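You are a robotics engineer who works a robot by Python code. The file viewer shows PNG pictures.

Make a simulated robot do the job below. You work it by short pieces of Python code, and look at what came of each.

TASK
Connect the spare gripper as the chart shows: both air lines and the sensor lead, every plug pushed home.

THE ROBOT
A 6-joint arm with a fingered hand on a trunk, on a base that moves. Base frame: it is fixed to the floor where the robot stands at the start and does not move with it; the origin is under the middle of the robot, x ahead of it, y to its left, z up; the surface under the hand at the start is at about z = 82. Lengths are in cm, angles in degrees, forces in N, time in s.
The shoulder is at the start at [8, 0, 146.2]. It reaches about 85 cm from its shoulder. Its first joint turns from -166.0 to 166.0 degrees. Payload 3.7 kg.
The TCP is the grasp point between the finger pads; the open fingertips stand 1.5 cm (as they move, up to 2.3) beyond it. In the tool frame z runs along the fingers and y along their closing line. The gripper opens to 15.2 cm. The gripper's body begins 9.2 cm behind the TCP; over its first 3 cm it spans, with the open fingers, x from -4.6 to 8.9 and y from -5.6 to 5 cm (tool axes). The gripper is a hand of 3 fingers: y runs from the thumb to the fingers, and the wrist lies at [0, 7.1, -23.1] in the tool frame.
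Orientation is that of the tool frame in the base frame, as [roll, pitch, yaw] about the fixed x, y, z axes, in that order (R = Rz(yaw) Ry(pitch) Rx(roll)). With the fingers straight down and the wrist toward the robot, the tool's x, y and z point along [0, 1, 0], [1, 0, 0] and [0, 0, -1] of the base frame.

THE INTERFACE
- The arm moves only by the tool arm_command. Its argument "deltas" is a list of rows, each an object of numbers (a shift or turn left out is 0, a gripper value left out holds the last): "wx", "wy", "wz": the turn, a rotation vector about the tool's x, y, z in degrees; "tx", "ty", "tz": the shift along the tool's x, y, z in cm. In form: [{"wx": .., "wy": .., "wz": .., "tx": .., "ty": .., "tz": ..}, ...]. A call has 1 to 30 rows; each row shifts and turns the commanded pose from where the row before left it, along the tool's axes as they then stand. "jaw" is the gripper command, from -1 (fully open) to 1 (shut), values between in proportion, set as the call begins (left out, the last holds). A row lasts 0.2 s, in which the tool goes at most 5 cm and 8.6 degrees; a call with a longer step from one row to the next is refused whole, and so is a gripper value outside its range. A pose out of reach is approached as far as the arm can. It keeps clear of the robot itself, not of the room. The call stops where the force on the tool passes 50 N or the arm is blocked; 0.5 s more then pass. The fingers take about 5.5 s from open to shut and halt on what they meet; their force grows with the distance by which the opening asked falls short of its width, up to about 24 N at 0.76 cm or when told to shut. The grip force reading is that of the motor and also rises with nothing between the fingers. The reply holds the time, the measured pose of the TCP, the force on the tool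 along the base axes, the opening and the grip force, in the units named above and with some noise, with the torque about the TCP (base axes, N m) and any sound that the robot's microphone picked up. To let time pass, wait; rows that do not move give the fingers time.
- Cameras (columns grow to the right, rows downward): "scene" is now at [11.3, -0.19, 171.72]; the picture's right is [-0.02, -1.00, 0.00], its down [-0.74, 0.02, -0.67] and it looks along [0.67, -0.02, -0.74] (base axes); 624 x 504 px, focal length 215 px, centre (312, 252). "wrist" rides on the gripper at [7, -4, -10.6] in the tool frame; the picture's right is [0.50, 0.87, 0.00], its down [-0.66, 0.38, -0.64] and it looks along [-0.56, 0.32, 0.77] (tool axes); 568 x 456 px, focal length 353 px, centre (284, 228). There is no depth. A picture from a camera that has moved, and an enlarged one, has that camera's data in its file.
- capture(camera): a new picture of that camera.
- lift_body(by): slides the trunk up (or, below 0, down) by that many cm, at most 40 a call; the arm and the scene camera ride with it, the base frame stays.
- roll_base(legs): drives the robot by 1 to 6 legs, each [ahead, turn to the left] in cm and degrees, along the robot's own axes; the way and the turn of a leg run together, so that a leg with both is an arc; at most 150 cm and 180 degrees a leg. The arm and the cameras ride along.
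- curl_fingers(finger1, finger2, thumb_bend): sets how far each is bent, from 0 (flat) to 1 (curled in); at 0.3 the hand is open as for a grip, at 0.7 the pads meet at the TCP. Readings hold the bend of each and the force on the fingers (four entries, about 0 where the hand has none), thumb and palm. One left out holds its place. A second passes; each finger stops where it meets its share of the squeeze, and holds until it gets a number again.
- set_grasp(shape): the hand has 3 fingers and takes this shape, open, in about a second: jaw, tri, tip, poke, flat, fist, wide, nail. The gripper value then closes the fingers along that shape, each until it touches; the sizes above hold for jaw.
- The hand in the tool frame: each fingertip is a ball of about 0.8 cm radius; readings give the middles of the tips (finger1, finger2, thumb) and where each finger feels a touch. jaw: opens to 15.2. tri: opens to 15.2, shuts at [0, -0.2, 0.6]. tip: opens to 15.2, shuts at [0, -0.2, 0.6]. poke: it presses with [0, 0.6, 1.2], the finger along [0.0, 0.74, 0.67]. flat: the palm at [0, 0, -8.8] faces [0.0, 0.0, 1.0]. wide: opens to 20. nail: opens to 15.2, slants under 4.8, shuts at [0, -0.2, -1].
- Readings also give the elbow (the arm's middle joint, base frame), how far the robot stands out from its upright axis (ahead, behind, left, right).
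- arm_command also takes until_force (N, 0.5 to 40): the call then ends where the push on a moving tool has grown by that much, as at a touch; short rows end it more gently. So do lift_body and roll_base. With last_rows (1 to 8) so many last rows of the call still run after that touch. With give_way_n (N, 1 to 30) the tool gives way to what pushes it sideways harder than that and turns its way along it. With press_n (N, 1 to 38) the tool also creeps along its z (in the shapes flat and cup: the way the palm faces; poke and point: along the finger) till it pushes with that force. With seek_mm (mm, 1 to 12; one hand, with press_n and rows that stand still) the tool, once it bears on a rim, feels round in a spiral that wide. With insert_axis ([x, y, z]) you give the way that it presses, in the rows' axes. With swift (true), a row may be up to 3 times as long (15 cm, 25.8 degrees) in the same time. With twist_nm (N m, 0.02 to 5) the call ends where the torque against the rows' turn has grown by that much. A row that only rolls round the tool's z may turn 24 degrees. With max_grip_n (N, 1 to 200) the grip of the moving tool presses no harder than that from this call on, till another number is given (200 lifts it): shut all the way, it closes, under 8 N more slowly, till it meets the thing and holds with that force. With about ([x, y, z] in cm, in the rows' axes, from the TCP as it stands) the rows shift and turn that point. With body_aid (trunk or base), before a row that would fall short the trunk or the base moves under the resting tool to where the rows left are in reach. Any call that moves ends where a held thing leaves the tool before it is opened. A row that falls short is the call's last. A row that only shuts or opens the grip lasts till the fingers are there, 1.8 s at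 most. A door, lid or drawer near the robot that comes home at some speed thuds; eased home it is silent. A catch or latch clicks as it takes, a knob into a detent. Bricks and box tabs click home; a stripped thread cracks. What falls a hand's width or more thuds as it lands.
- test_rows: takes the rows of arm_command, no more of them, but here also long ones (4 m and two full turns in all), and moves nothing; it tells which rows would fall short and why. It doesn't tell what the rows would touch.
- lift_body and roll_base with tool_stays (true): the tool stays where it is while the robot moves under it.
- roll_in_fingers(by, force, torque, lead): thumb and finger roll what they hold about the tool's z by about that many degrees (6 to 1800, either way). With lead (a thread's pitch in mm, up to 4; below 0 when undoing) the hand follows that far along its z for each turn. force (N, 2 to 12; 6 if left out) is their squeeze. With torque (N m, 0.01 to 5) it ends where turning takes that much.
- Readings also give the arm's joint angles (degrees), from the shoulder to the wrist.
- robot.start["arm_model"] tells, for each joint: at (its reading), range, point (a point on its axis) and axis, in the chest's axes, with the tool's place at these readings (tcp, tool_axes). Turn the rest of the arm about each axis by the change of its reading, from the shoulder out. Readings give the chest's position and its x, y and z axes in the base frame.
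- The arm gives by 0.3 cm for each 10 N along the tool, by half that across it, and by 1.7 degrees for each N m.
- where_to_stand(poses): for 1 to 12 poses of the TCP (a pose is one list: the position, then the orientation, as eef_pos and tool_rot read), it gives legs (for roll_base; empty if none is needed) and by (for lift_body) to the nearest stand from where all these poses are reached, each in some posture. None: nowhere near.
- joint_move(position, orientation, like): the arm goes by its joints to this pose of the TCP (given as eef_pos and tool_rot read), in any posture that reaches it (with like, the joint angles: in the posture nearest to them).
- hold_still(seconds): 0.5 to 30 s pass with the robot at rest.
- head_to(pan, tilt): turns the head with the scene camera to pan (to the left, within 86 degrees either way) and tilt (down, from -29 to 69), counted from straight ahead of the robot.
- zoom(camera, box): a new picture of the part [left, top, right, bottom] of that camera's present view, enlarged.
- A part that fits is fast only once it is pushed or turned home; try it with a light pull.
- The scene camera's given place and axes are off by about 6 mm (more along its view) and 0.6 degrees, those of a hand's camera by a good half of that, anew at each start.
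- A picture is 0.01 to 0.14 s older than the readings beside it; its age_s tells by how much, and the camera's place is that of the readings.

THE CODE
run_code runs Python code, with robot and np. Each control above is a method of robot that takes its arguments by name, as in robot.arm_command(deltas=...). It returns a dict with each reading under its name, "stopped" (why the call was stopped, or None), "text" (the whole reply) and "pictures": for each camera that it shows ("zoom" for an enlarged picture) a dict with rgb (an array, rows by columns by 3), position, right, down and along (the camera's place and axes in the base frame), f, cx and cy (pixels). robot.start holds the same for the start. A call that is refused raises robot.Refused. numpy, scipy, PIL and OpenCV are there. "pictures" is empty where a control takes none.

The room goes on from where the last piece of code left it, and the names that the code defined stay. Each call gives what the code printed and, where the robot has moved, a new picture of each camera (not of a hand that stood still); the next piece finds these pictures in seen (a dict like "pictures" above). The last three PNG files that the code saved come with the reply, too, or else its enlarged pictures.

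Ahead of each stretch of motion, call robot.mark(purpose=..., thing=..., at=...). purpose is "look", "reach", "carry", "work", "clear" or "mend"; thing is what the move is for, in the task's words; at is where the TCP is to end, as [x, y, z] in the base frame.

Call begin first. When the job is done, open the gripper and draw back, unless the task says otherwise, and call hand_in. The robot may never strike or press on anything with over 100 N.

Request:
begin()

```text
The code runs in /workdir/runs/start0.
time: 0.0
eef_pos: [39.5, 30.63, 92.19]
tool_rot: [179.9, 0.0, 90.0]
wrist_force: [0.4, -0.9, 1.2]
moment: [0.0, 0.0, -0.03]
width: 15.18
gripper_force: 0.1
shape: jaw
bend: [0.3, 0.3, 0.3]
finger forces: [0.0, 0.1, 0.0, 0.0, 0.0, 0.1]
fingertips: [[7.24, 4.22, 0.61], [-7.29, 4.16, 0.63], [-0.01, -8.38, 0.59]]
joint angles: [-38.4, 37.5, 0.0, 46.8, 26.2, -115.2, 43.1]
elbow: [26.5, 14.5, 121.16]
trunk travel left (down, up): [-82.3, 1.7]
robot x, y, heading: [-0.0, -0.16, -0.0]
stands out: [52.8, 26.8, 40.2, 30.4]
chest position: [-0.0, 0.16, 146.24]
chest axes: [[1.0, 0.0, 0.0], [0.0, 1.0, -0.0001], [0.0, 0.0001, 1.0]]
head pan, tilt: [-1.4, 47.7]
at 0 s; pictures: scene, wrist
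```

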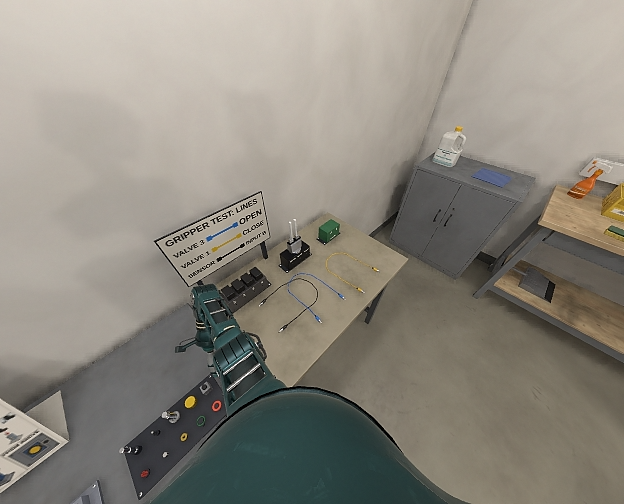

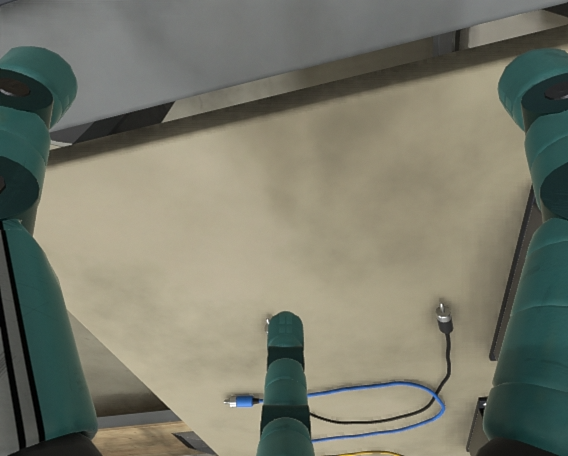

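```python
from PIL import Image
print(robot.start.keys())
print(robot.start['arm_model'])
for k,p in robot.start['pictures'].items():
    print(k,{a:b for a,b in p.items() if a!='rgb'})
z1=robot.zoom(camera='scene',box=[145,180,285,293])
z2=robot.zoom(camera='scene',box=[200,200,420,378])
z3=robot.zoom(camera='scene',box=[255,205,355,286])
for z in (z1,z2,z3):
    p=z['pictures']['zoom']; print(p['rgb'].shape,{a:b for a,b in p.items() if a!='rgb'})
```

```text
dict_keys(['stopped', 'text', 'time', 'eef_pos', 'tool_rot', 'wrist_force', 'moment', 'width', 'gripper_force', 'shape', 'bend', 'finger forces', 'fingertips', 'joint angles', 'elbow', 'trunk travel left (down, up)', 'robot x, y, heading', 'stands out', 'chest position', 'chest axes', 'head pan, tilt', 'pictures', 'arm_model'])
{'at': [-38.43, 37.49, 0.0, 46.83, 26.2, -115.17, 43.11], 'range': [[-164.0, 164.0], [-66.0, 124.0], [0.0, 0.0], [2.0, 147.0], [-164.0, 164.0], [-115.0, 55.0], [-172.0, 172.0]], 'point': [[8.0, -0.02, 9.83], [8.0, -0.02, 0.01], [12.88, 3.86, -8.12], [26.45, 14.63, -24.94], [32.7, 19.59, -29.26], [46.58, 30.6, -31.02], [42.08, 30.6, -36.38]], 'axis': [[0.0, 0.0001, -1.0], [0.6216, -0.7833, -0.0001], [0.0, 0.0, 0.0], [0.6216, -0.7833, -0.0001], [0.7795, 0.6185, -0.0989], [0.5235, -0.73, -0.4394], [-0.6428, 0.0001, -0.766]], 'slides': [False, False, False, False, False, False, False], 'tcp': [39.5, 30.6, -54.07], 'tool_axes': [[0.0, 1.0, 0.0001], [1.0, 0.0, 0.0], [0.0, 0.0001, -1.0]]}
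scene {'position': array([ 11.3 ,  -0.19, 171.72]), 'right': array([-2.440e-02, -9.997e-01,  1.000e-04]), 'down': array([-0.7394,  0.018 , -0.673 ]), 'along': array([ 0.6728, -0.0165, -0.7396]), 'f': 214.8, 'cx': 312.0, 'cy': 252.0, 'age_s': 0.043}
wrist {'position': array([ 35.46,  37.55, 102.8 ]), 'right': array([ 0.8655,  0.5009, -0.001 ]), 'down': array([ 0.3839, -0.662 ,  0.6438]), 'along': array([ 0.3218, -0.5576, -0.7653]), 'f': 352.8, 'cx': 284.0, 'cy': 228.0, 'age_s': 0.042}
(504, 624, 3) {'position': array([ 11.3 ,  -0.19, 171.72]), 'right': array([-2.440e-02, -9.997e-01,  1.000e-04]), 'down': array([-0.7394,  0.018 , -0.673 ]), 'along': array([ 0.6728, -0.0165, -0.7396]), 'f': 957.3, 'cx': 744.3, 'cy': 321.1, 'age_s': 0.043}
(504, 624, 3) {'position': array([ 11.3 ,  -0.19, 171.72]), 'right': array([-2.440e-02, -9.997e-01,  1.000e-04]), 'down': array([-0.7394,  0.018 , -0.673 ]), 'along': array([ 0.6728, -0.0165, -0.7396]), 'f': 608.2, 'cx': 317.7, 'cy': 147.2, 'age_s': 0.043}
(504, 624, 3) {'position': array([ 11.3 ,  -0.19, 171.72]), 'right': array([-2.440e-02, -9.997e-01,  1.000e-04]), 'down': array([-0.7394,  0.018 , -0.673 ]), 'along': array([ 0.6728, -0.0165, -0.7396]), 'f': 1336.4, 'cx': 355.6, 'cy': 292.4, 'age_s': 0.043}
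at 0 s; pictures: 002_zoom.png, 003_zoom.png, 004_zoom.png
```

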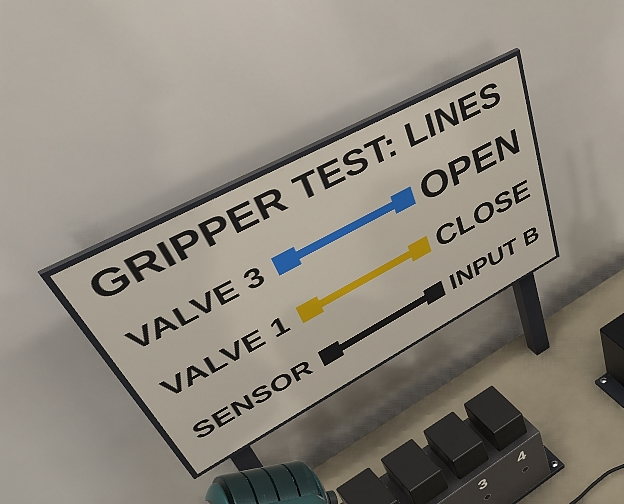

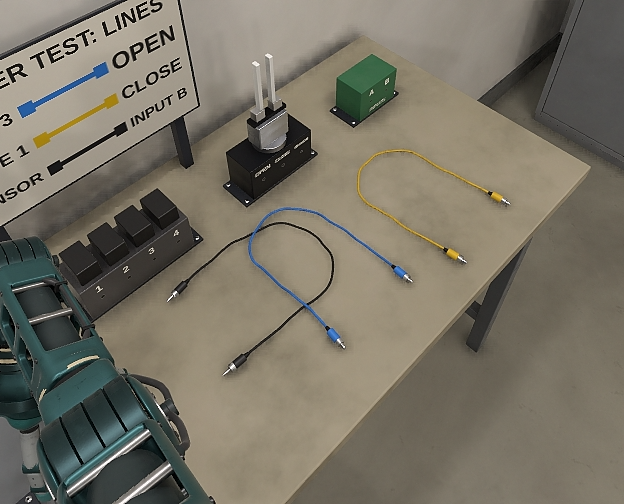

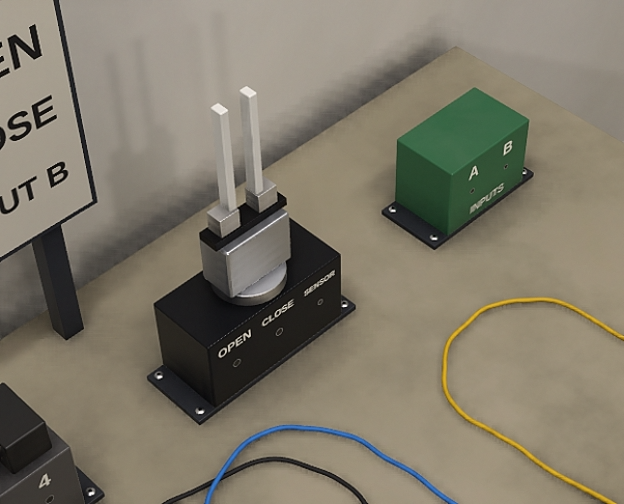

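```python
import cv2
def zoomc(cam,cx,cy,w):
    W,H=(624,504) if cam=='scene' else (568,456)
    h=w*H/W
    r=robot.zoom(camera=cam,box=[cx-w/2,cy-h/2,cx+w/2,cy+h/2])
    return r['pictures']['zoom']
def ray(p,u,v):
    d=np.array(p['along'])+np.array(p['right'])*(u-p['cx'])/p['f']+np.array(p['down'])*(v-p['cy'])/p['f']
    return np.array(p['position'],float),d/np.linalg.norm(d)
def onz(p,u,v,z):
    o,d=ray(p,u,v); return o+d*(z-o[2])/d[2]
def proj(p,X):
    r=np.array(X,float)-np.array(p['position'])
    zz=r@np.array(p['along'])
    return np.array([p['cx']+p['f']*(r@np.array(p['right']))/zz,p['cy']+p['f']*(r@np.array(p['down']))/zz])
def save(p,name,s=1.0):
    im=p['rgb'] if isinstance(p,dict) else p
    if s!=1: im=cv2.resize(im,None,fx=s,fy=s,interpolation=cv2.INTER_CUBIC)
    Image.fromarray(im).save(name)
A1=zoomc('scene',245,290,62)
A2=zoomc('scene',296,255,50)
A3=zoomc('scene',329,233,40)
save(A1,'a1.png',2);save(A2,'a2.png',2);save(A3,'a3.png',2)
```

```text
at 0 s; pictures: a1.png, a2.png, a3.png
```

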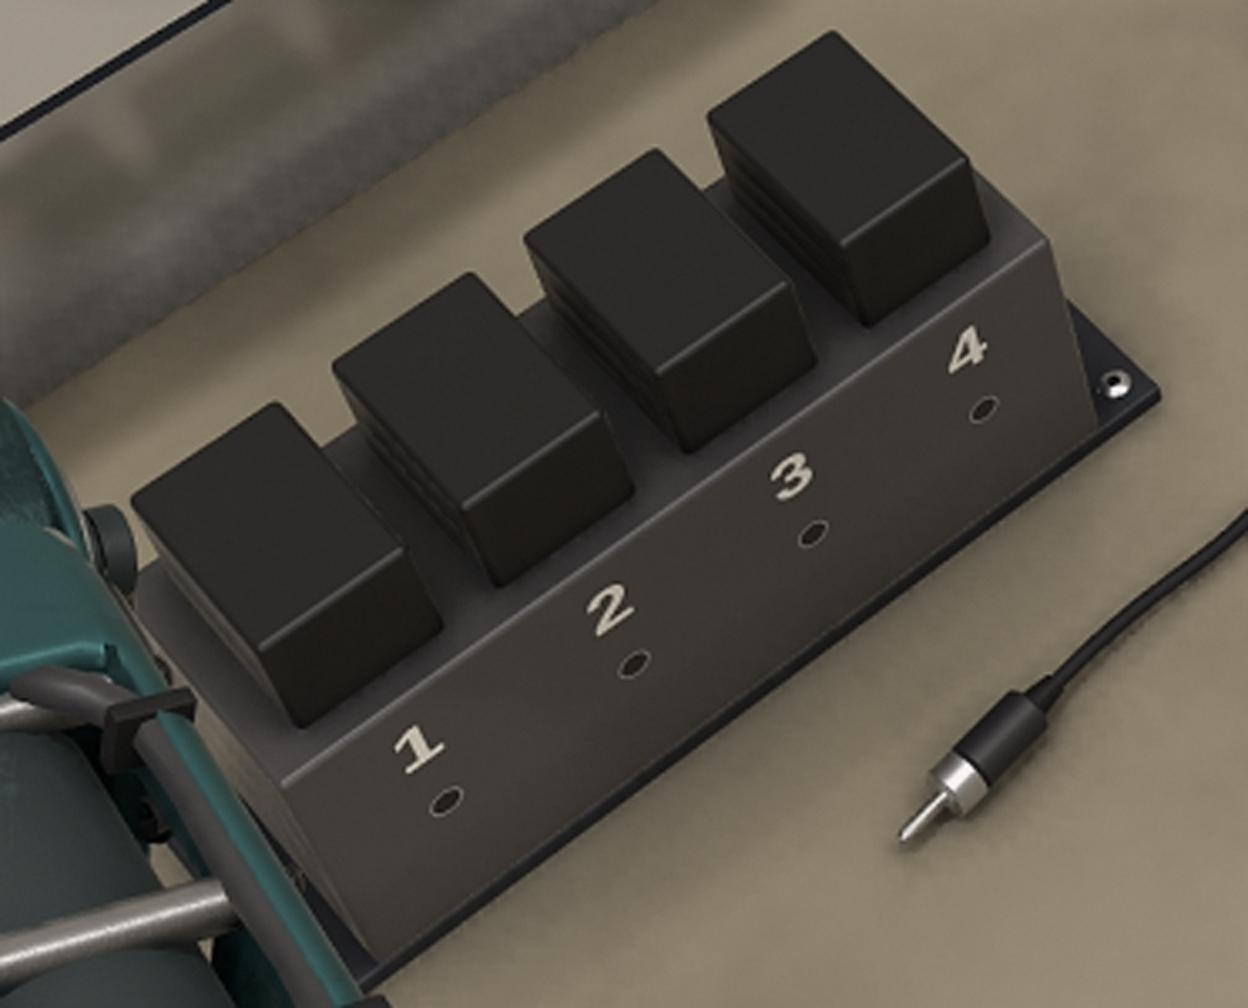

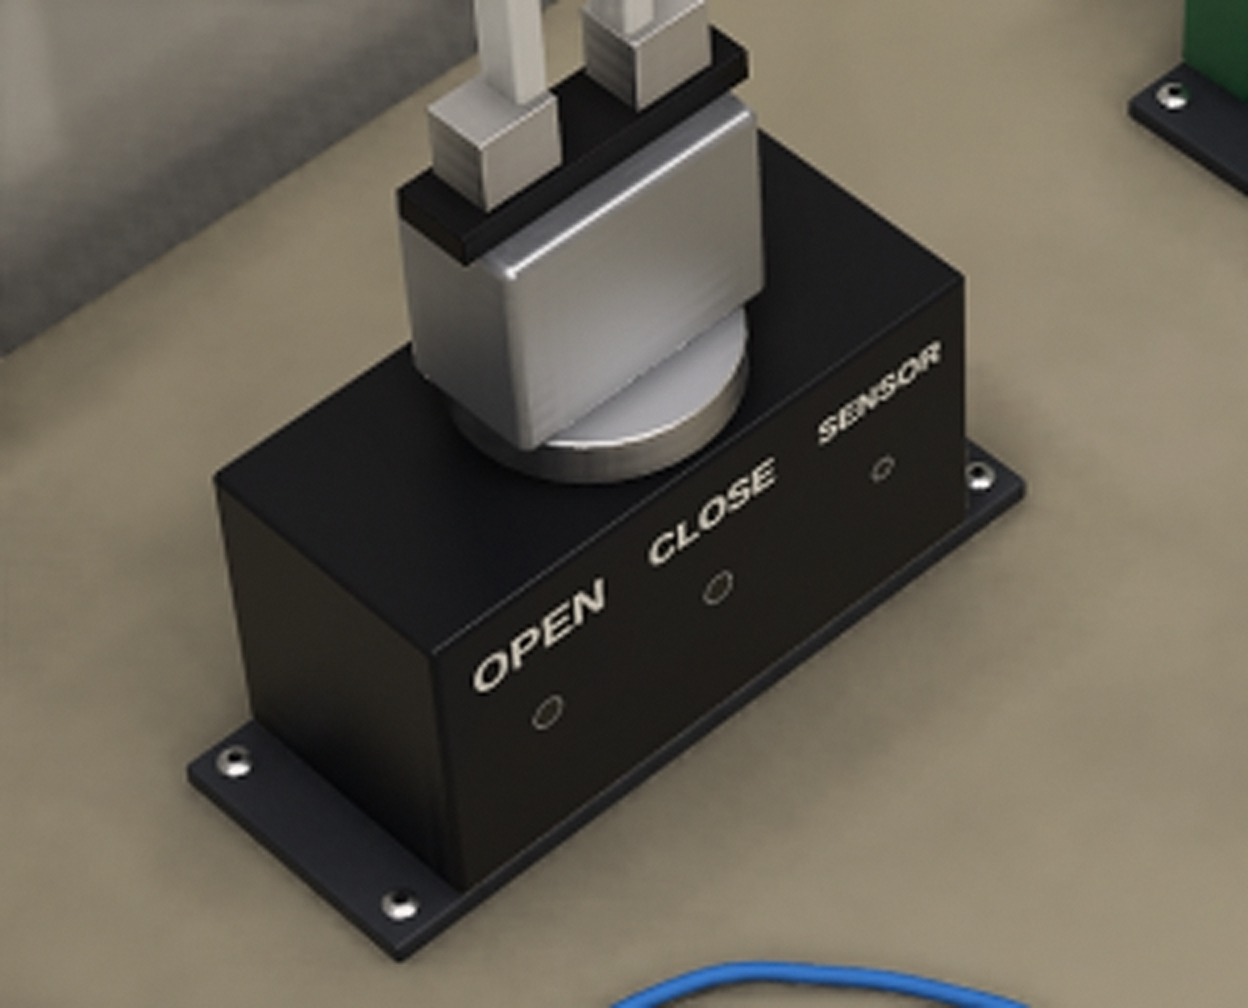

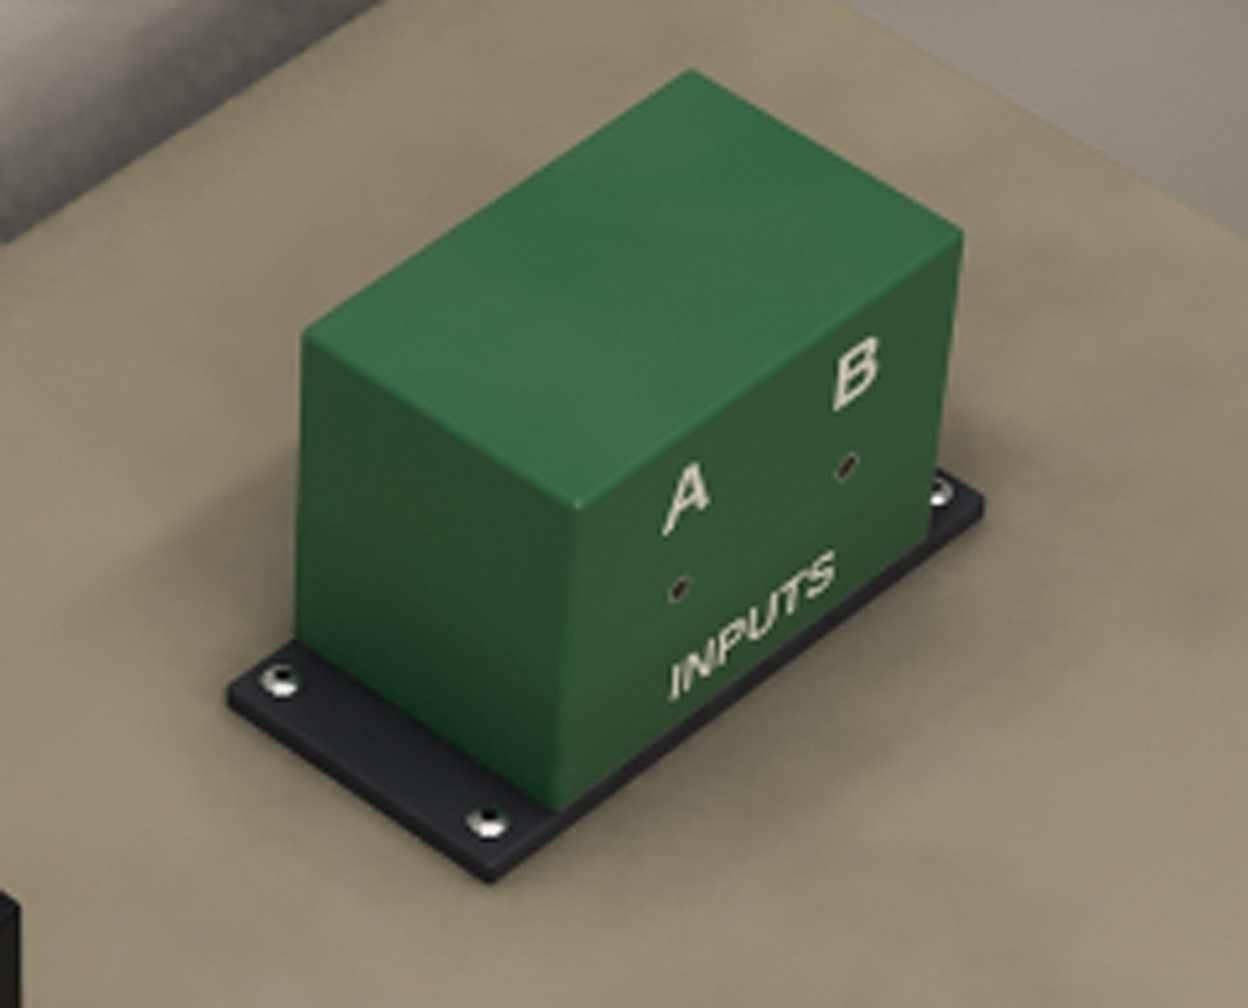

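```python
B1=zoomc('scene',297,310,90)
B2=zoomc('scene',355,280,70)
B3=zoomc('wrist',400,350,260)
save(B1,'b1.png',2);save(B2,'b2.png',2);save(B3,'b3.png',2)
```

```text
at 0 s; pictures: b1.png, b2.png, b3.png
```

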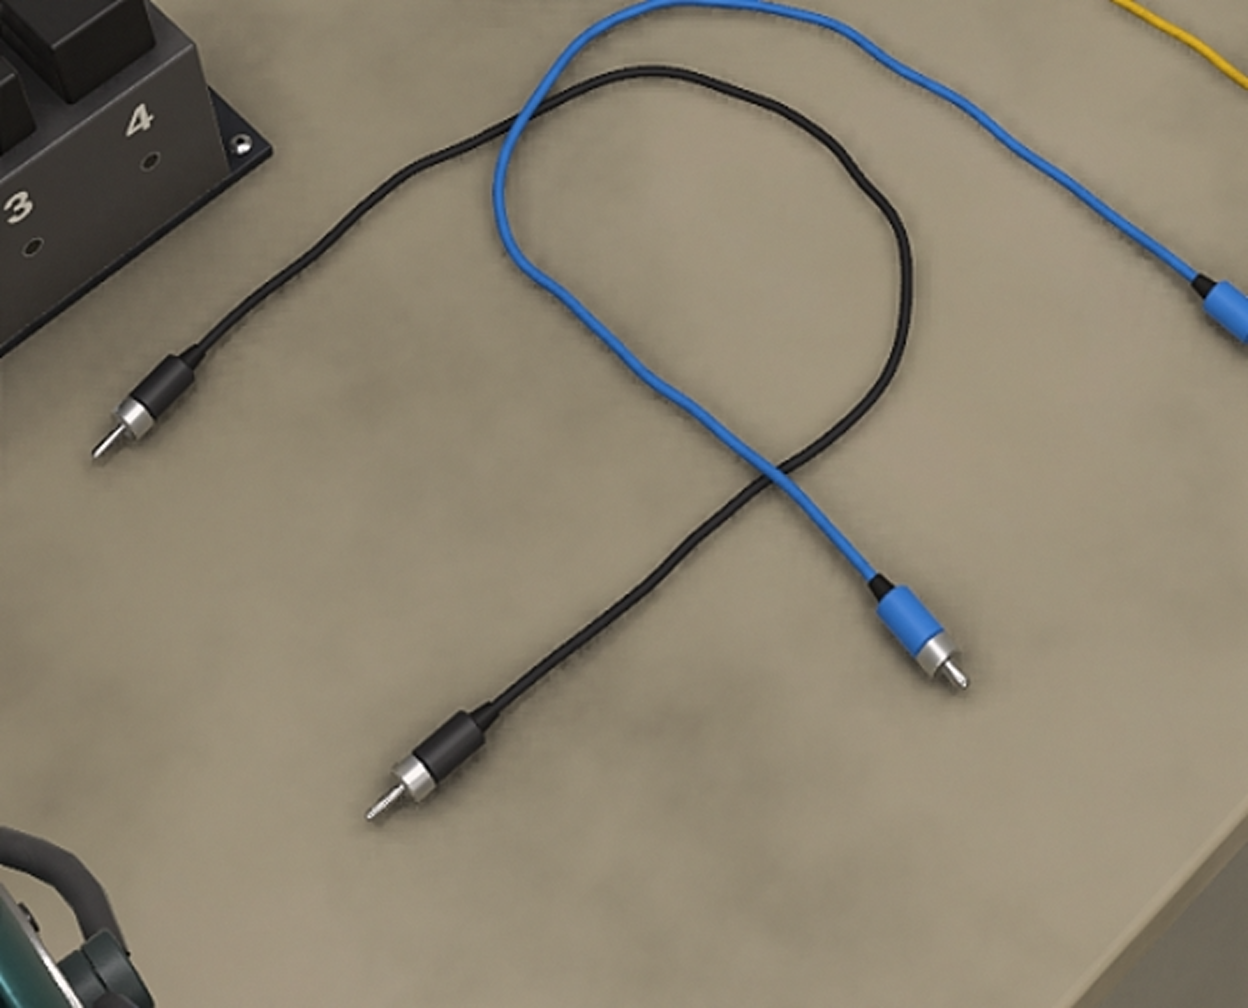

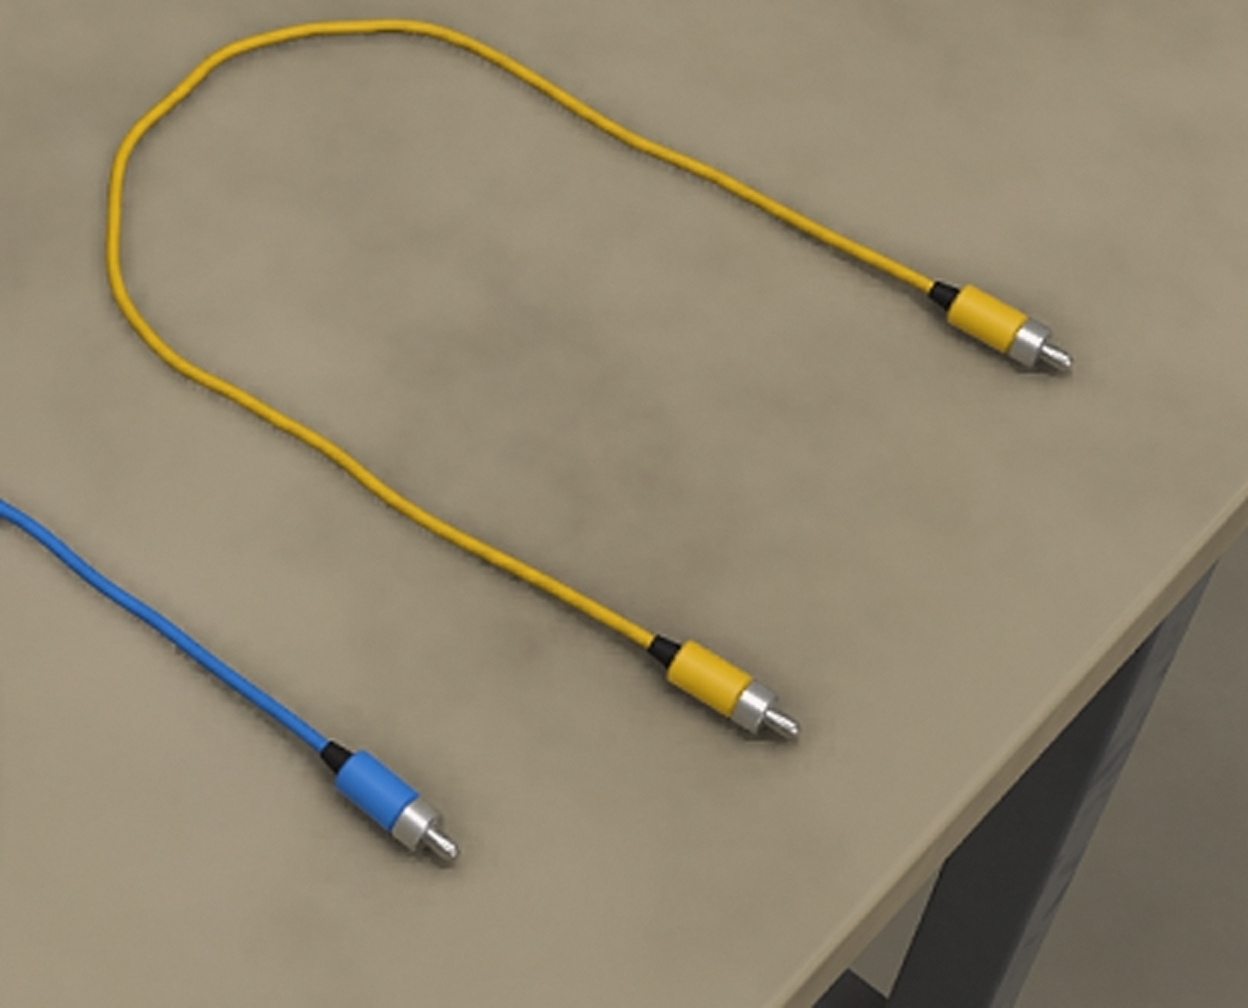

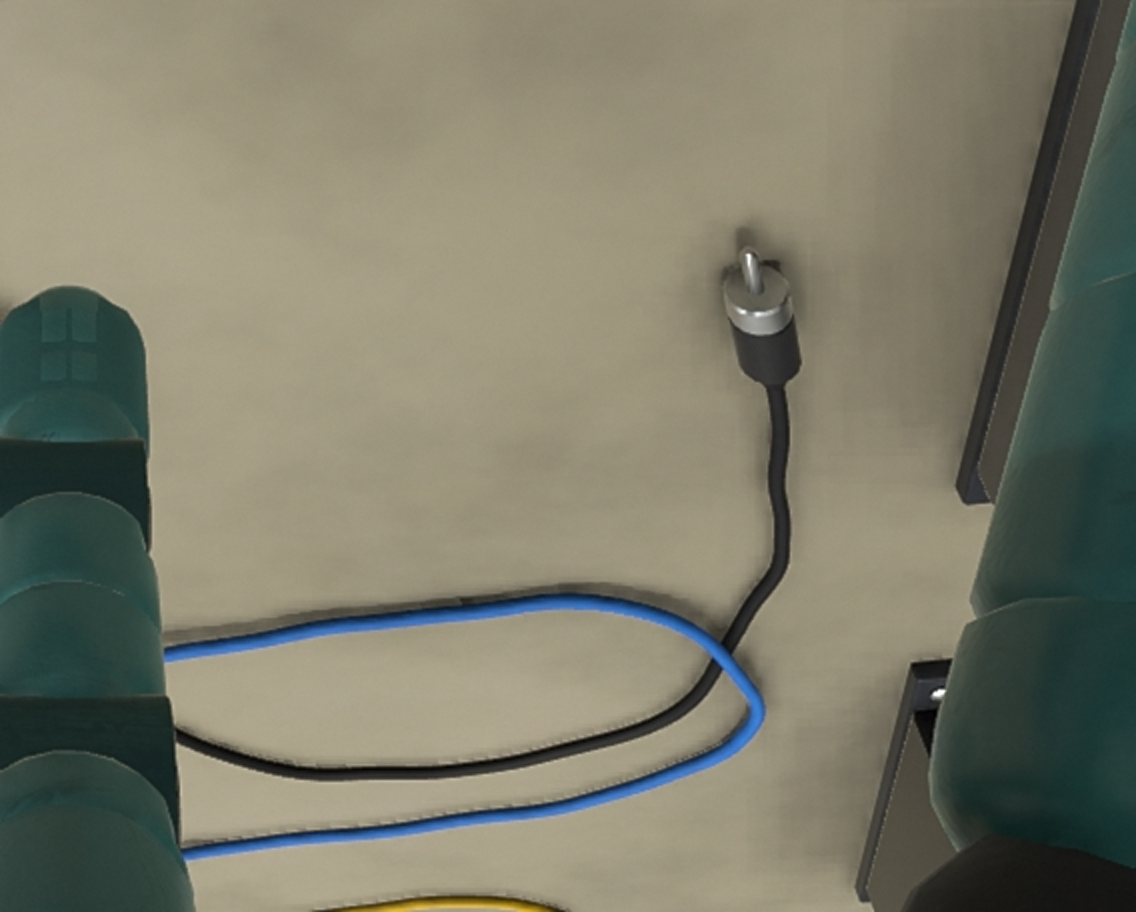

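```python
np.set_printoptions(precision=2,suppress=True,linewidth=150)
def tri(obs):
    A=np.zeros((3,3));b=np.zeros(3);rs=[]
    for p,u,v in obs:
        o,d=ray(p,u,v);M=np.eye(3)-np.outer(d,d);A+=M;b+=M@o;rs.append((o,M))
    X=np.linalg.solve(A,b)
    return X,[round(float(np.linalg.norm(M@(X-o))),2) for o,M in rs]
def h(p,u,v): return (p,u/2,v/2)
W0=robot.start['pictures']['wrist'];S0=robot.start['pictures']['scene']
print('black tip',tri([h(B1,96,457),h(B3,749,251)]))
print('cross',tri([h(B1,523,118),h(B3,723,656)]))
print('blue tip',tri([h(B1,966,686),(W0,225,401.5)]))
print('valve corner',tri([h(A1,1160,388),h(B3,965,503)]))
print('grip corner',tri([h(A2,400,947),h(B3,918,678)]))
zt=82
pl={'k1':(B1,(96,457),(184,364)),'k2':(B1,(369,818),(474,721)),'b1':(B1,(966,686),(888,596)),'b2':(B2,(456,856),(347,765)),'y1':(B2,(797,735),(678,659)),'y2':(B2,(1070,366),(957,302))}
for k,(p,a,b) in pl.items():
    t=onz(*h(p,*a),zt+.7);r=onz(*h(p,*b),zt+.7)
    print(k,t,r,np.linalg.norm(t-r).round(2),np.degrees(np.arctan2(*(t-r)[[1,0]])).round(1))
for nm,p,a,b in [('valve',A1,(378,962),(1098,428)),('grip',A2,(465,890),(965,515)),('inp',A3,(558,810),(928,538))]:
    P=onz(*h(p,*a),zt+.4);Q=onz(*h(p,*b),zt+.4)
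    print(nm,P,Q,np.linalg.norm(P-Q),np.degrees(np.arctan2(*(Q-P)[[1,0]])))
    t=(Q-P)/np.linalg.norm(Q-P);n=np.array([-t[1],t[0],0])
    hs={'valve':[(446,801),(633,664),(813,533),(984,409),(285,783),(1047,240)],'grip':[(548,712),(718,587),(882,468),(435,655),(963,277)],'inp':[(679,589),(847,466),(578,503),(962,233)]}[nm]
    for u in hs:
        o,d=ray(*h(p,*u));print('   ',o+d*((P-o)@n)/(d@n))
for u in [(408,259),(326,210),(292,386)]: print(onz(S0,*u,82))
```

```text
black tip (array([59.28, 22.86, 83.41]), [0.4, 0.4])
cross (array([72.32,  9.54, 83.17]), [0.34, 0.34])
blue tip (array([51.22, -5.26, 82.8 ]), [0.45, 0.45])
valve corner (array([71.24, 18.38, 83.26]), [0.35, 0.35])
grip corner (array([78.18, 11.21, 83.11]), [0.34, 0.34])
k1 [59.28 22.79 82.7 ] [62.65 20.32 82.7 ] 4.18 143.8
k2 [47.09 12.88 82.7 ] [50.03  9.89 82.7 ] 4.19 134.5
b1 [50.78 -5.33 82.7 ] [53.81 -3.01 82.7 ] 3.81 -142.6
b2 [ 61.81 -17.08  82.7 ] [ 64.6  -14.53  82.7 ] 3.78 -137.6
y1 [ 65.23 -26.69  82.7 ] [ 67.68 -23.91  82.7 ] 3.71 -131.3
y2 [ 77.3  -36.94  82.7 ] [ 79.71 -34.18  82.7 ] 3.67 -131.1
valve [56.69 34.13 82.4 ] [70.35 19.7  82.4 ] 19.866324376021645 -46.559653033534346
    [58.62 32.09 86.04]
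    [61.92 28.61 86.06]
    [65.23 25.11 86.07]
    [68.53 21.62 86.05]
    [56.83 33.98 90.18]
    [70.35 19.71 90.22]
grip [79.82  9.8  82.4 ] [90.01 -0.83 82.4 ] 14.721328784731568 -46.201702568662064
    [81.64  7.9  85.98]
    [84.96  4.44 85.98]
    [88.3   0.96 85.92]
    [79.81  9.8  90.06]
    [90.03 -0.85 90.  ]
inp [ 99.59 -11.06  82.4 ] [106.89 -18.82  82.4 ] 10.655483630524305 -46.784665886462044
    [101.67 -13.27  86.09]
    [104.92 -16.73  86.14]
    [ 99.54 -11.01  90.26]
    [106.79 -18.73  90.24]
[ 86.45 -54.71  82.  ]
[131.68 -12.76  82.  ]
[27.84  6.6  82.  ]
at 0 s; pictures: none, as the robot has not moved
```

```python
from scipy.spatial.transform import Rotation as Rot, Slerp
from scipy.optimize import least_squares
AM=robot.start['arm_model']
ang=np.radians(43.5)
N=np.array([np.cos(ang),np.sin(ang),0]);T=np.array([np.sin(ang),-np.cos(ang),0]);Z=np.array([0,0,1.])
def W(t,n,z): return T*t+N*n+Z*z
def tn(X): X=np.array(X);return np.array([X@T,X@N,X[2]])
JI=[0,1,3,4,5,6]
_ax=[np.array(AM['axis'][i])/np.linalg.norm(AM['axis'][i]) for i in JI];_pt=[np.array(AM['point'][i]) for i in JI];_at=np.array([AM['at'][i] for i in JI])
LO=np.array([AM['range'][i][0] for i in JI]);HI=np.array([AM['range'][i][1] for i in JI])
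def rod(a,th):
    K=np.array([[0,-a[2],a[1]],[a[2],0,-a[0]],[-a[1],a[0],0]]);return np.eye(3)+np.sin(th)*K+(1-np.cos(th))*K@K
def fk(q):
    R=np.eye(3);p=np.zeros(3)
    for a,c,d in zip(_ax,_pt,np.radians(np.array(q)-_at)):
        Q=rod(a,d);p=p+R@(c-Q@c);R=R@Q
    return R@np.array(AM['tcp'])+p,R@np.array(AM['tool_axes']).T
def ik(P,R,base,q0,bounded=False):
    x,y,hd,cz=base;Rb=rod(Z,np.radians(hd))
    Pc=Rb.T@(P-np.array([x,y,cz]));Rc=Rb.T@R
    def f(q):
        p,r=fk(q);return np.r_[p-Pc,20*Rot.from_matrix(r@Rc.T).as_rotvec()]
    s=least_squares(f,np.clip(q0,LO+.01,HI-.01),bounds=(LO,HI),max_nfev=40) if bounded else least_squares(f,q0,method='lm',max_nfev=200)
    return s.x,np.linalg.norm(s.fun)
def toolR(hd,a,tilt):
    # plug heading hd (base deg), plug azimuth a in tool frame, hand leaned back by tilt
    f=np.array([np.cos(np.radians(hd)),np.sin(np.radians(hd)),0]);th=np.radians(tilt)
    z=-Z*np.cos(th)+f*np.sin(th);x=f*np.cos(th)+Z*np.sin(th);y=np.cross(z,x)
    return np.c_[x,y,z]@rod(Z,-np.radians(a))
def rpy(R): return Rot.from_matrix(R).as_euler('xyz',degrees=True)
def pose(P,R): return [float(v) for v in np.r_[P,rpy(R)]]
for a in (0,180,120):
    ps=[pose(W(39,36,83.5),toolR(-142,a,25)),pose(W(50.4,62,86.5),toolR(43.5,a,25))]
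    print(a,robot.where_to_stand(poses=ps)['text'])
    ps+=[pose(W(27,59,83.5),toolR(143,a,25)),pose(W(60,62,86.5),toolR(43.5,a,25)),pose(W(84,62,86.5),toolR(43.5,a,25)),pose(W(26,43,83.5),toolR(135,a,25))]
    print(a,robot.where_to_stand(poses=ps)['text'])
C1=zoomc('scene',330,330,200);C2=zoomc('wrist',284,150,568)
print(tn(onz(S0,367,323,0)))
```

```text
0 legs: [[0.0, -18.4], [47.43, 0.0], [0.0, 33.4]]
by: 0.0
0 legs: None
by: None
180 legs: [[0.0, -31.0], [43.73, 0.0], [0.0, 31.0]]
by: -10.0
180 legs: [[0.0, -26.6], [50.31, 0.0], [0.0, 26.6]]
by: -10.0
120 legs: [[0.0, -26.6], [50.31, 0.0], [0.0, 26.6]]
by: 0.0
120 legs: [[0.0, -23.2], [57.12, 0.0], [0.0, 38.2]]
by: 0.0
Traceback (most recent call last):
  File "code5", line 37, in <module>
    C1=zoomc('scene',330,330,200);C2=zoomc('wrist',284,150,568)
                                     ~~~~~^^^^^^^^^^^^^^^^^^^^^
  File "code2", line 5, in zoomc
    r=robot.zoom(camera=cam,box=[cx-w/2,cy-h/2,cx+w/2,cy+h/2])
Refused: -78.0 is not a number from 0 to 456
at 0 s; pictures: scene, wrist, 017_zoom.png
```

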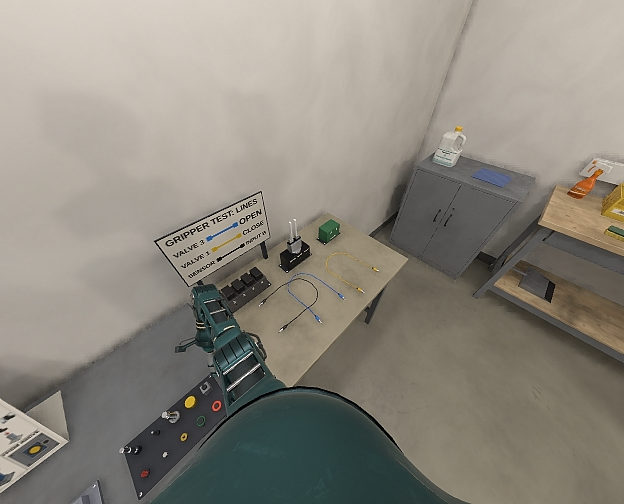

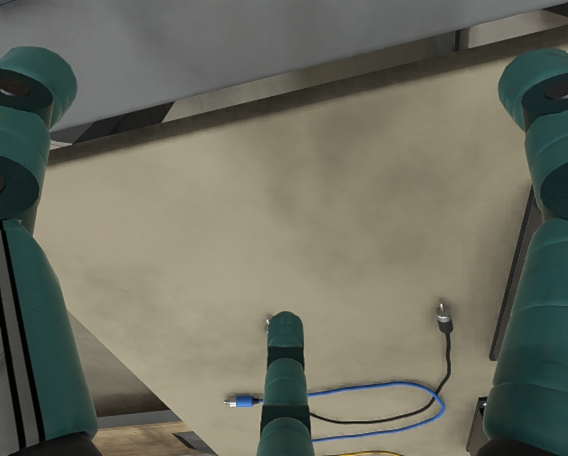

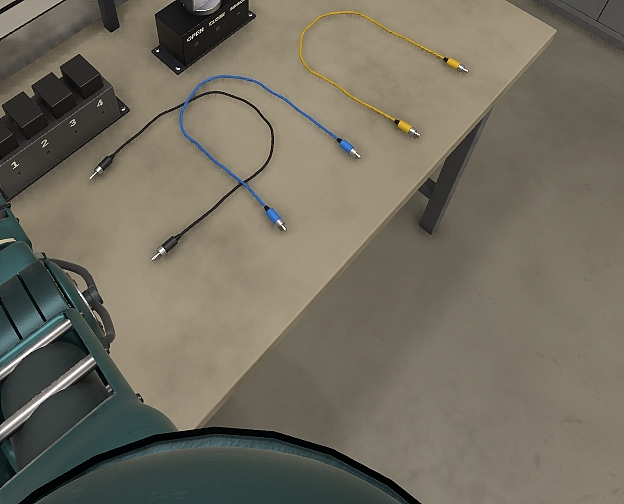

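```python
print('leg',tn(onz(S0,367,323,0)))
# analytic helper: spherical wrist
def ik_all(P,R,base):
    sols=[]
    x,y,hd,cz=base
    wr=P+R@np.array([0,7.1,-23.1]);sh=np.array([x+8*np.cos(np.radians(hd)),y+8*np.sin(np.radians(hd)),cz])
    d=wr-sh;q1=-(np.degrees(np.arctan2(d[1],d[0]))-hd);q1=(q1+180)%360-180
    for q4,q5,q6 in [(0,-60,0),(0,-60,120),(0,-60,-120),(120,30,0),(-120,30,0)]:
        q,e=ik(P,R,base,np.array([q1,40,50,q4,q5,q6]))
        q=(q+180)%360-180
        if e<.05 and not any(np.abs(q-s).max()<1 for s in sols): sols.append(q)
    return sols
def marg(q): return float(np.min(np.r_[q-LO,HI-q]))
def B(t,n,hdrel,cz): p=W(t,n,0);return (p[0],p[1],43.5+hdrel,cz)
picks={'b1':(39,36,-142.6),'b2':(55,36,-137.6),'y1':(64,32,-131),'y2':(80,33.5,-131),'k1':(27.5,59.3,143.8),'k2':(26,43,134.5)}
socks={'V1':17,'V3':26.7,'OPEN':50.4,'CLOSE':55.2,'SENS':60,'B':84.3}
for a in (0,180,120):
  for base in (B(50,8,0,140),):
    print('a',a,base)
    for k,(t,n,hd) in picks.items():
        s=ik_all(W(t,n,83.5),toolR(hd,a,25),base);print(' ',k,[(q.round(0).tolist(),round(marg(q))) for q in s if q[4]<0 and q[2]>0])
    for k,t in socks.items():
        s=ik_all(W(t,62.5,86.8),toolR(43.5,a,25),base);print(' ',k,[(q.round(0).tolist(),round(marg(q))) for q in s if q[4]<0 and q[2]>0])
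```

```text
leg [94.3  29.98  0.  ]
a 0 (np.float64(40.220723752786), np.float64(-30.76188194506435), 43.5, 140)
  b1 [([-29.0, 9.0, 84.0, -27.0, -132.0, -75.0], -17)]
  b2 [([-4.0, 0.0, 94.0, -43.0, -115.0, -106.0], 0)]
  y1 [([14.0, -7.0, 102.0, -46.0, -99.0, -124.0], 16)]
  y2 [([40.0, 8.0, 85.0, -44.0, -79.0, -141.0], 31)]
  k1 []
  k2 [([-23.0, 13.0, 78.0, 38.0, -119.0, 23.0], -4)]
  V1 [([-35.0, 27.0, 62.0, 26.0, -50.0, 106.0], 60)]
  V3 [([-24.0, 18.0, 78.0, 32.0, -61.0, 98.0], 54)]
  OPEN [([11.0, 13.0, 85.0, 44.0, -85.0, 70.0], 30)]
  CLOSE [([18.0, 15.0, 82.0, 45.0, -89.0, 65.0], 26)]
  SENS [([25.0, 18.0, 77.0, 46.0, -92.0, 59.0], 23)]
  B []
a 180 (np.float64(40.220723752786), np.float64(-30.76188194506435), 43.5, 140)
  b1 [([-6.0, -1.0, 96.0, 46.0, -104.0, 119.0], 11)]
  b2 [([22.0, 4.0, 90.0, 36.0, -125.0, 91.0], -10)]
  y1 [([37.0, 6.0, 88.0, 21.0, -136.0, 66.0], -21)]
  y2 [([52.0, 31.0, 49.0, 5.0, -126.0, 43.0], -11)]
  k1 [([-17.0, 18.0, 71.0, 20.0, -46.0, -172.0], 0)]
  k2 [([-35.0, -9.0, 104.0, -7.0, -49.0, -134.0], 38)]
  V1 []
  V3 [([-40.0, 34.0, 51.0, -45.0, -95.0, -41.0], 20)]
  OPEN [([-10.0, 13.0, 85.0, -44.0, -84.0, -71.0], 31)]
  CLOSE [([-3.0, 12.0, 87.0, -42.0, -79.0, -77.0], 36)]
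  SENS [([5.0, 12.0, 87.0, -40.0, -74.0, -83.0], 41)]
  B [([37.0, 29.0, 59.0, -26.0, -49.0, -107.0], 57)]
a 120 (np.float64(40.220723752786), np.float64(-30.76188194506435), 43.5, 140)
  b1 [([-17.0, -8.0, 109.0, 13.0, -83.0, 177.0], -5)]
  b2 [([20.0, -7.0, 108.0, 21.0, -96.0, 139.0], 19)]
  y1 [([40.0, -5.0, 106.0, 22.0, -106.0, 114.0], 9)]
  y2 [([56.0, 17.0, 77.0, 19.0, -106.0, 96.0], 9)]
  k1 [([-24.0, 26.0, 63.0, -15.0, -73.0, -100.0], 42)]
  k2 [([-40.0, 1.0, 98.0, -20.0, -91.0, -79.0], 24)]
  V1 []
  V3 [([-32.0, 39.0, 46.0, -10.0, -105.0, 6.0], 10)]
  OPEN [([-4.0, 22.0, 77.0, -19.0, -110.0, -26.0], 5)]
  CLOSE [([2.0, 22.0, 77.0, -20.0, -108.0, -33.0], 7)]
  SENS [([9.0, 23.0, 76.0, -21.0, -105.0, -39.0], 10)]
  B [([36.0, 48.0, 29.0, -22.0, -75.0, -56.0], 27)]
at 0 s; pictures: none, as the robot has not moved
```

```python
def toolR(hd,a,tilt,roll=0):
    f=np.array([np.cos(np.radians(hd)),np.sin(np.radians(hd)),0]);th=np.radians(tilt)
    z=-Z*np.cos(th)+f*np.sin(th);x=f*np.cos(th)+Z*np.sin(th);y=np.cross(z,x)
    return rod(f,np.radians(roll))@np.c_[x,y,z]@rod(Z,-np.radians(a))   # roll>0: hand leans to the plug's right
R=toolR(43.5,120,25,12);print('finger1 dir',tn(R@[.866,.5,0]),'cam',tn(R@[7,-4,-10.6]),'wrist',tn(R@[0,7.1,-23.1]))
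for st,sn,cz in [(52,20,140),(56,22,140),(52,24,138),(56,20,134),(50,22,132)]:
    base=B(st,sn-8,0,cz);print(st,sn,cz)
    for k,(t,n,hd) in picks.items():
        s=ik_all(W(t,n,83.8),toolR(hd,120,25,12),base);print(' ',k,[(q.round(0).tolist(),round(marg(q))) for q in s if q[4]<0 and q[2]>0])
    for k,t in socks.items():
        s=ik_all(W(t,62.5,87),toolR(43.5,120,25,12 if t<70 else -5),base);print(' ',k,[(q.round(0).tolist(),round(marg(q))) for q in s if q[4]<0 and q[2]>0])
# heights of things behind the sockets
def onn(p,u,v,n):
    o,d=ray(p,u,v);return o+d*(n-o@N)/(d@N)
Z1=z1['pictures']['zoom'];Z3=z3['pictures']['zoom']
f=tn(onz(Z1,543,352,82));print('chart foot',f,[tn(onn(Z1,*u,f[1]-.5)) for u in [(520,50),(40,272),(558,256),(195,477)]])
print('spare gripper',[tn(onn(Z3,*u,68.3)) for u in [(219,108),(248,92)]],tn(onz(*h(A2,218,482),90)),tn(onn(*h(A2,510,275),66.6)))
```

```text
finger1 dir [-0.98  0.    0.21] cam [ -2.59 -10.79   7.36] wrist [ 1.42 -4.19 23.76]
52 20 140
  b1 [([-35.0, -9.0, 110.0, -1.0, -89.0, -166.0], 6)]
  b2 [([5.0, -16.0, 116.0, 8.0, -90.0, 150.0], 22)]
  y1 [([32.0, -18.0, 118.0, 12.0, -96.0, 117.0], 19)]
  y2 [([56.0, 3.0, 98.0, 13.0, -102.0, 94.0], 13)]
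  k1 [([-26.0, 31.0, 56.0, -12.0, -83.0, -100.0], 32)]
  k2 [([-42.0, 5.0, 95.0, -13.0, -101.0, -78.0], 14)]
  V1 [([-41.0, 42.0, 43.0, 2.0, -97.0, 14.0], 18)]
  V3 [([-32.0, 27.0, 69.0, -0.0, -109.0, 5.0], 6)]
  OPEN [([-0.0, 15.0, 89.0, -8.0, -114.0, -29.0], 1)]
  CLOSE [([7.0, 15.0, 88.0, -9.0, -113.0, -36.0], 2)]
  SENS [([14.0, 17.0, 86.0, -10.0, -111.0, -43.0], 4)]
  B [([35.0, 31.0, 62.0, -26.0, -88.0, -60.0], 27)]
56 22 140
  b1 [([-44.0, -7.0, 109.0, -4.0, -90.0, -157.0], 15)]
  b2 [([-7.0, -19.0, 119.0, 5.0, -88.0, 162.0], 10)]
  y1 [([24.0, -25.0, 122.0, 11.0, -92.0, 125.0], 23)]
  y2 [([55.0, -5.0, 106.0, 13.0, -102.0, 95.0], 13)]
  k1 [([-32.0, 31.0, 56.0, -12.0, -84.0, -94.0], 31)]
  k2 [([-49.0, 7.0, 92.0, -12.0, -102.0, -71.0], 13)]
  V1 [([-46.0, 47.0, 32.0, 3.0, -91.0, 19.0], 24)]
  V3 [([-38.0, 29.0, 67.0, 1.0, -108.0, 11.0], 7)]
  OPEN [([-7.0, 12.0, 93.0, -6.0, -116.0, -22.0], -1)]
  CLOSE [([1.0, 11.0, 94.0, -8.0, -115.0, -30.0], 0)]
  SENS [([8.0, 12.0, 93.0, -9.0, -114.0, -38.0], 1)]
  B [([32.0, 23.0, 75.0, -26.0, -94.0, -60.0], 21)]
52 24 138
  b1 [([-41.0, -14.0, 119.0, -3.0, -93.0, -161.0], 11)]
  b2 [([6.0, -23.0, 125.0, 8.0, -93.0, 150.0], 22)]
  y1 [([40.0, -24.0, 126.0, 13.0, -100.0, 110.0], 15)]
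  y2 [([63.0, -0.0, 106.0, 13.0, -108.0, 89.0], 7)]
  k1 [([-29.0, 23.0, 74.0, -12.0, -93.0, -99.0], 22)]
  k2 [([-47.0, 0.0, 105.0, -13.0, -108.0, -75.0], 7)]
  V1 [([-44.0, 33.0, 63.0, 2.0, -109.0, 18.0], 6)]
  V3 [([-35.0, 21.0, 84.0, 0.0, -117.0, 8.0], -2)]
  OPEN [([-0.0, 9.0, 102.0, -8.0, -121.0, -30.0], -6)]
  CLOSE [([8.0, 9.0, 101.0, -10.0, -120.0, -38.0], -5)]
  SENS [([15.0, 11.0, 99.0, -11.0, -118.0, -46.0], -3)]
  B [([38.0, 24.0, 77.0, -25.0, -94.0, -67.0], 21)]
56 20 134
  b1 [([-42.0, -3.0, 117.0, -3.0, -102.0, -160.0], 12)]
  b2 [([-7.0, -14.0, 128.0, 6.0, -103.0, 163.0], 9)]
  y1 [([21.0, -20.0, 132.0, 11.0, -106.0, 130.0], 9)]
  y2 [([52.0, -1.0, 115.0, 14.0, -114.0, 102.0], 1)]
  k1 [([-31.0, 34.0, 64.0, -12.0, -95.0, -98.0], 20)]
  k2 [([-47.0, 11.0, 100.0, -13.0, -114.0, -76.0], 1)]
  V1 [([-44.0, 47.0, 45.0, 2.0, -104.0, 18.0], 11)]
  V3 [([-36.0, 32.0, 73.0, 1.0, -118.0, 9.0], -3)]
  OPEN [([-6.0, 17.0, 99.0, -7.0, -127.0, -24.0], -12)]
  CLOSE [([1.0, 17.0, 99.0, -9.0, -126.0, -32.0], -11)]
  SENS [([8.0, 17.0, 98.0, -10.0, -125.0, -40.0], -10)]
  B [([31.0, 27.0, 81.0, -27.0, -104.0, -63.0], 11)]
50 22 132
  b1 [([-33.0, -10.0, 130.0, -1.0, -107.0, -168.0], 4)]
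  b2 [([11.0, -16.0, 134.0, 9.0, -109.0, 147.0], 6)]
  y1 [([41.0, -16.0, 134.0, 14.0, -115.0, 113.0], 0)]
  y2 [([61.0, 7.0, 111.0, 14.0, -119.0, 93.0], -4)]
  k1 [([-25.0, 25.0, 83.0, -12.0, -104.0, -105.0], 11)]
  k2 [([-41.0, 3.0, 115.0, -14.0, -119.0, -83.0], -4)]
  V1 [([-41.0, 34.0, 74.0, 2.0, -121.0, 15.0], -6)]
  V3 [([-31.0, 24.0, 91.0, -1.0, -129.0, 4.0], -14)]
  OPEN [([3.0, 15.0, 107.0, -10.0, -131.0, -36.0], -16)]
  CLOSE [([10.0, 16.0, 105.0, -11.0, -130.0, -44.0], -15)]
  SENS [([17.0, 18.0, 103.0, -12.0, -128.0, -51.0], -13)]
  B [([38.0, 31.0, 79.0, -26.0, -102.0, -71.0], 13)]
chart foot [44.36 79.74 82.  ] [array([ 49.06,  79.24, 122.28]), array([  6.57,  79.24, 122.65]), array([48.75, 79.24, 95.71]), array([ 6.45, 79.24, 95.82])]
spare gripper [array([ 53.95,  68.3 , 109.  ]), array([ 56.76,  68.3 , 108.87])] [47.72 71.31 90.  ] [52.11 66.6  96.35]
at 0 s; pictures: none, as the robot has not moved
```

```python
st={'r':robot.start}
def upd(r,show=True):
    st['r']=r
    if show:
        print('t',r['time'],'stop',r['stopped'],'tn',tn(r['eef_pos']),'rot',r['tool_rot'],'F',tn(r['wrist_force']),'q',r['joint angles'])
        print('   bend',r['bend'],'ff',r['finger forces'],'tips',r['fingertips'],'w',r['width'])
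    return r
def cur():
    r=st['r'];return np.array(r['eef_pos'],float),Rot.from_euler('xyz',r['tool_rot'],degrees=True).as_matrix()
def curq(): return np.array(st['r']['joint angles'])[JI]
def curbase():
    r=st['r'];c=r['chest position'];return (c[0],c[1],r['robot x, y, heading'][2],c[2])
def rows_from(poses,start=None):
    P,R=start or cur();rows=[]
    for P2,R2 in poses:
        t=R.T@(P2-P);w=Rot.from_matrix(R.T@R2).as_rotvec(degrees=True)
        rows.append(dict(tx=float(t[0]),ty=float(t[1]),tz=float(t[2]),wx=float(w[0]),wy=float(w[1]),wz=float(w[2])));P,R=P2,R2
    return rows
def resample(fn,step=3.5,dang=8.0,ease=True):
    ss=np.linspace(0,1,401);ps=[fn(s) for s in ss]
    c=[0]
    for (p,r),(p2,r2) in zip(ps,ps[1:]):
        c.append(c[-1]+max(np.linalg.norm(p2-p)/step,np.degrees(Rot.from_matrix(r.T@r2).magnitude())/dang,1e-9))
    L=c[-1]
    n=max(1,int(np.ceil(L+(1.0 if ease else 0))));w=np.ones(n)
    if ease and n>2: w[0]=w[-1]=.5
    u=np.cumsum(w)/w.sum()*L
    return [fn(float(np.interp(x,c,ss))) for x in u]
def line(P2,R2,start=None,**k):
    P,R=start or cur();rv=Rot.from_matrix(R.T@R2).as_rotvec()
    return resample(lambda s:(P+(P2-P)*s,R@Rot.from_rotvec(rv*s).as_matrix()),**k)
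def check(poses,base=None,q=None,every=3):
    q=curq() if q is None else q;base=base or curbase();m=99
    for i,(P,R) in enumerate(poses):
        q,e=ik(P,R,base,q);m=min(m,marg(q) if e<.1 else -99)
        if every and (i%every==0 or i==len(poses)-1): print(i,tn(P),q.round(0),round(e,2))
    print('min margin',m);return q
P0,R0=cur();P1=np.array([19,15,99.]);R1=toolR(-142.6,120,25,12)
def split(R):
    # R = Rz(psi)*Rref ; returns twist about the vertical and the rest
    return None
rvrest=Rot.from_matrix((rod(Z,np.radians(245))@R0).T@R1).as_rotvec();print(np.degrees(np.linalg.norm(rvrest)))
def fn(s):
    s2=1-(1-s)**2
    P=P0+(P1-P0)*s**1.5;P[2]=P0[2]+(P1[2]-P0[2])*s
    return P,rod(Z,np.radians(245*s))@R0@Rot.from_rotvec(rvrest*(1-(1-s)**4)).as_matrix()
path=resample(fn,dang=8.5,ease=False);print(len(path));check(path)
print(robot.test_rows(deltas=rows_from(path)[:30])['text'])
ps=[pose(W(t,n,83.8),toolR(hd,120,25,12)) for t,n,hd in picks.values()]+[pose(W(t,62.5,87),toolR(43.5,120,25,12)) for t in socks.values()]
print(robot.where_to_stand(poses=ps)['text'])
print([tn(onz(S0,*u,84)) for u in [(212,373),(120,450),(217,406),(172,415)]])
```

```text
27.464452081537047
30
0 [ 4.96 49.6  92.4 ] [ -40.   35.   53.   21. -118.   38.] 0.0
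3 [ 4.85 48.58 93.05] [ -44.   27.   70.    7. -125.   16.] 0.0
6 [ 4.67 46.99 93.73] [ -45.   19.   84.   -6. -125.  -12.] 0.0
9 [ 4.46 44.98 94.41] [ -44.   13.   95.  -13. -121.  -41.] 0.0
12 [ 4.2  42.61 95.09] [ -41.    9.  101.  -16. -116.  -69.] 0.0
15 [ 3.91 39.92 95.78] [ -40.    7.  106.  -15. -111.  -94.] 0.0
18 [ 3.59 36.96 96.47] [ -39.    5.  109.  -12. -107. -118.] 0.0
21 [ 3.24 33.76 97.16] [ -41.    3.  113.   -8. -106. -140.] 0.0
24 [ 2.87 30.32 97.85] [ -44.    0.  118.   -3. -106. -160.] 0.0
27 [ 2.47 26.66 98.54] [ -49.   -4.  125.    1. -108. -178.] 0.0
29 [ 2.2  24.11 99.  ] [ -54.   -8.  130.    4. -110. -189.] 0.0
min margin -16.500283289211353
would fall short: row 1, 2, 3, 4, 5, 6, 7, 8, 9, 10, 11, 12, 13, 14, 15, 16, 25, 26, 27, 28, 29, 30 (row 1: joint 5 at its end (1 is at the shoulder); short by 0.4 cm and 7.0 degrees; another posture of the arm reaches the last pose; with body_aid the robot looks for a place from which the rows are in reach)
fingertips at the last pose, as now bent (base frame): [[23.9, 8.2, 100.2], [10.8, 14.5, 100.6], [22.0, 21.5, 94.6]]
legs: None
by: None
[array([-3.75, 48.06, 84.  ]), array([-33.32,  48.35,  84.  ]), array([-7.33, 37.72, 84.  ]), array([-18.93,  45.89,  84.  ])]
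at 0 s; pictures: scene, wrist
```

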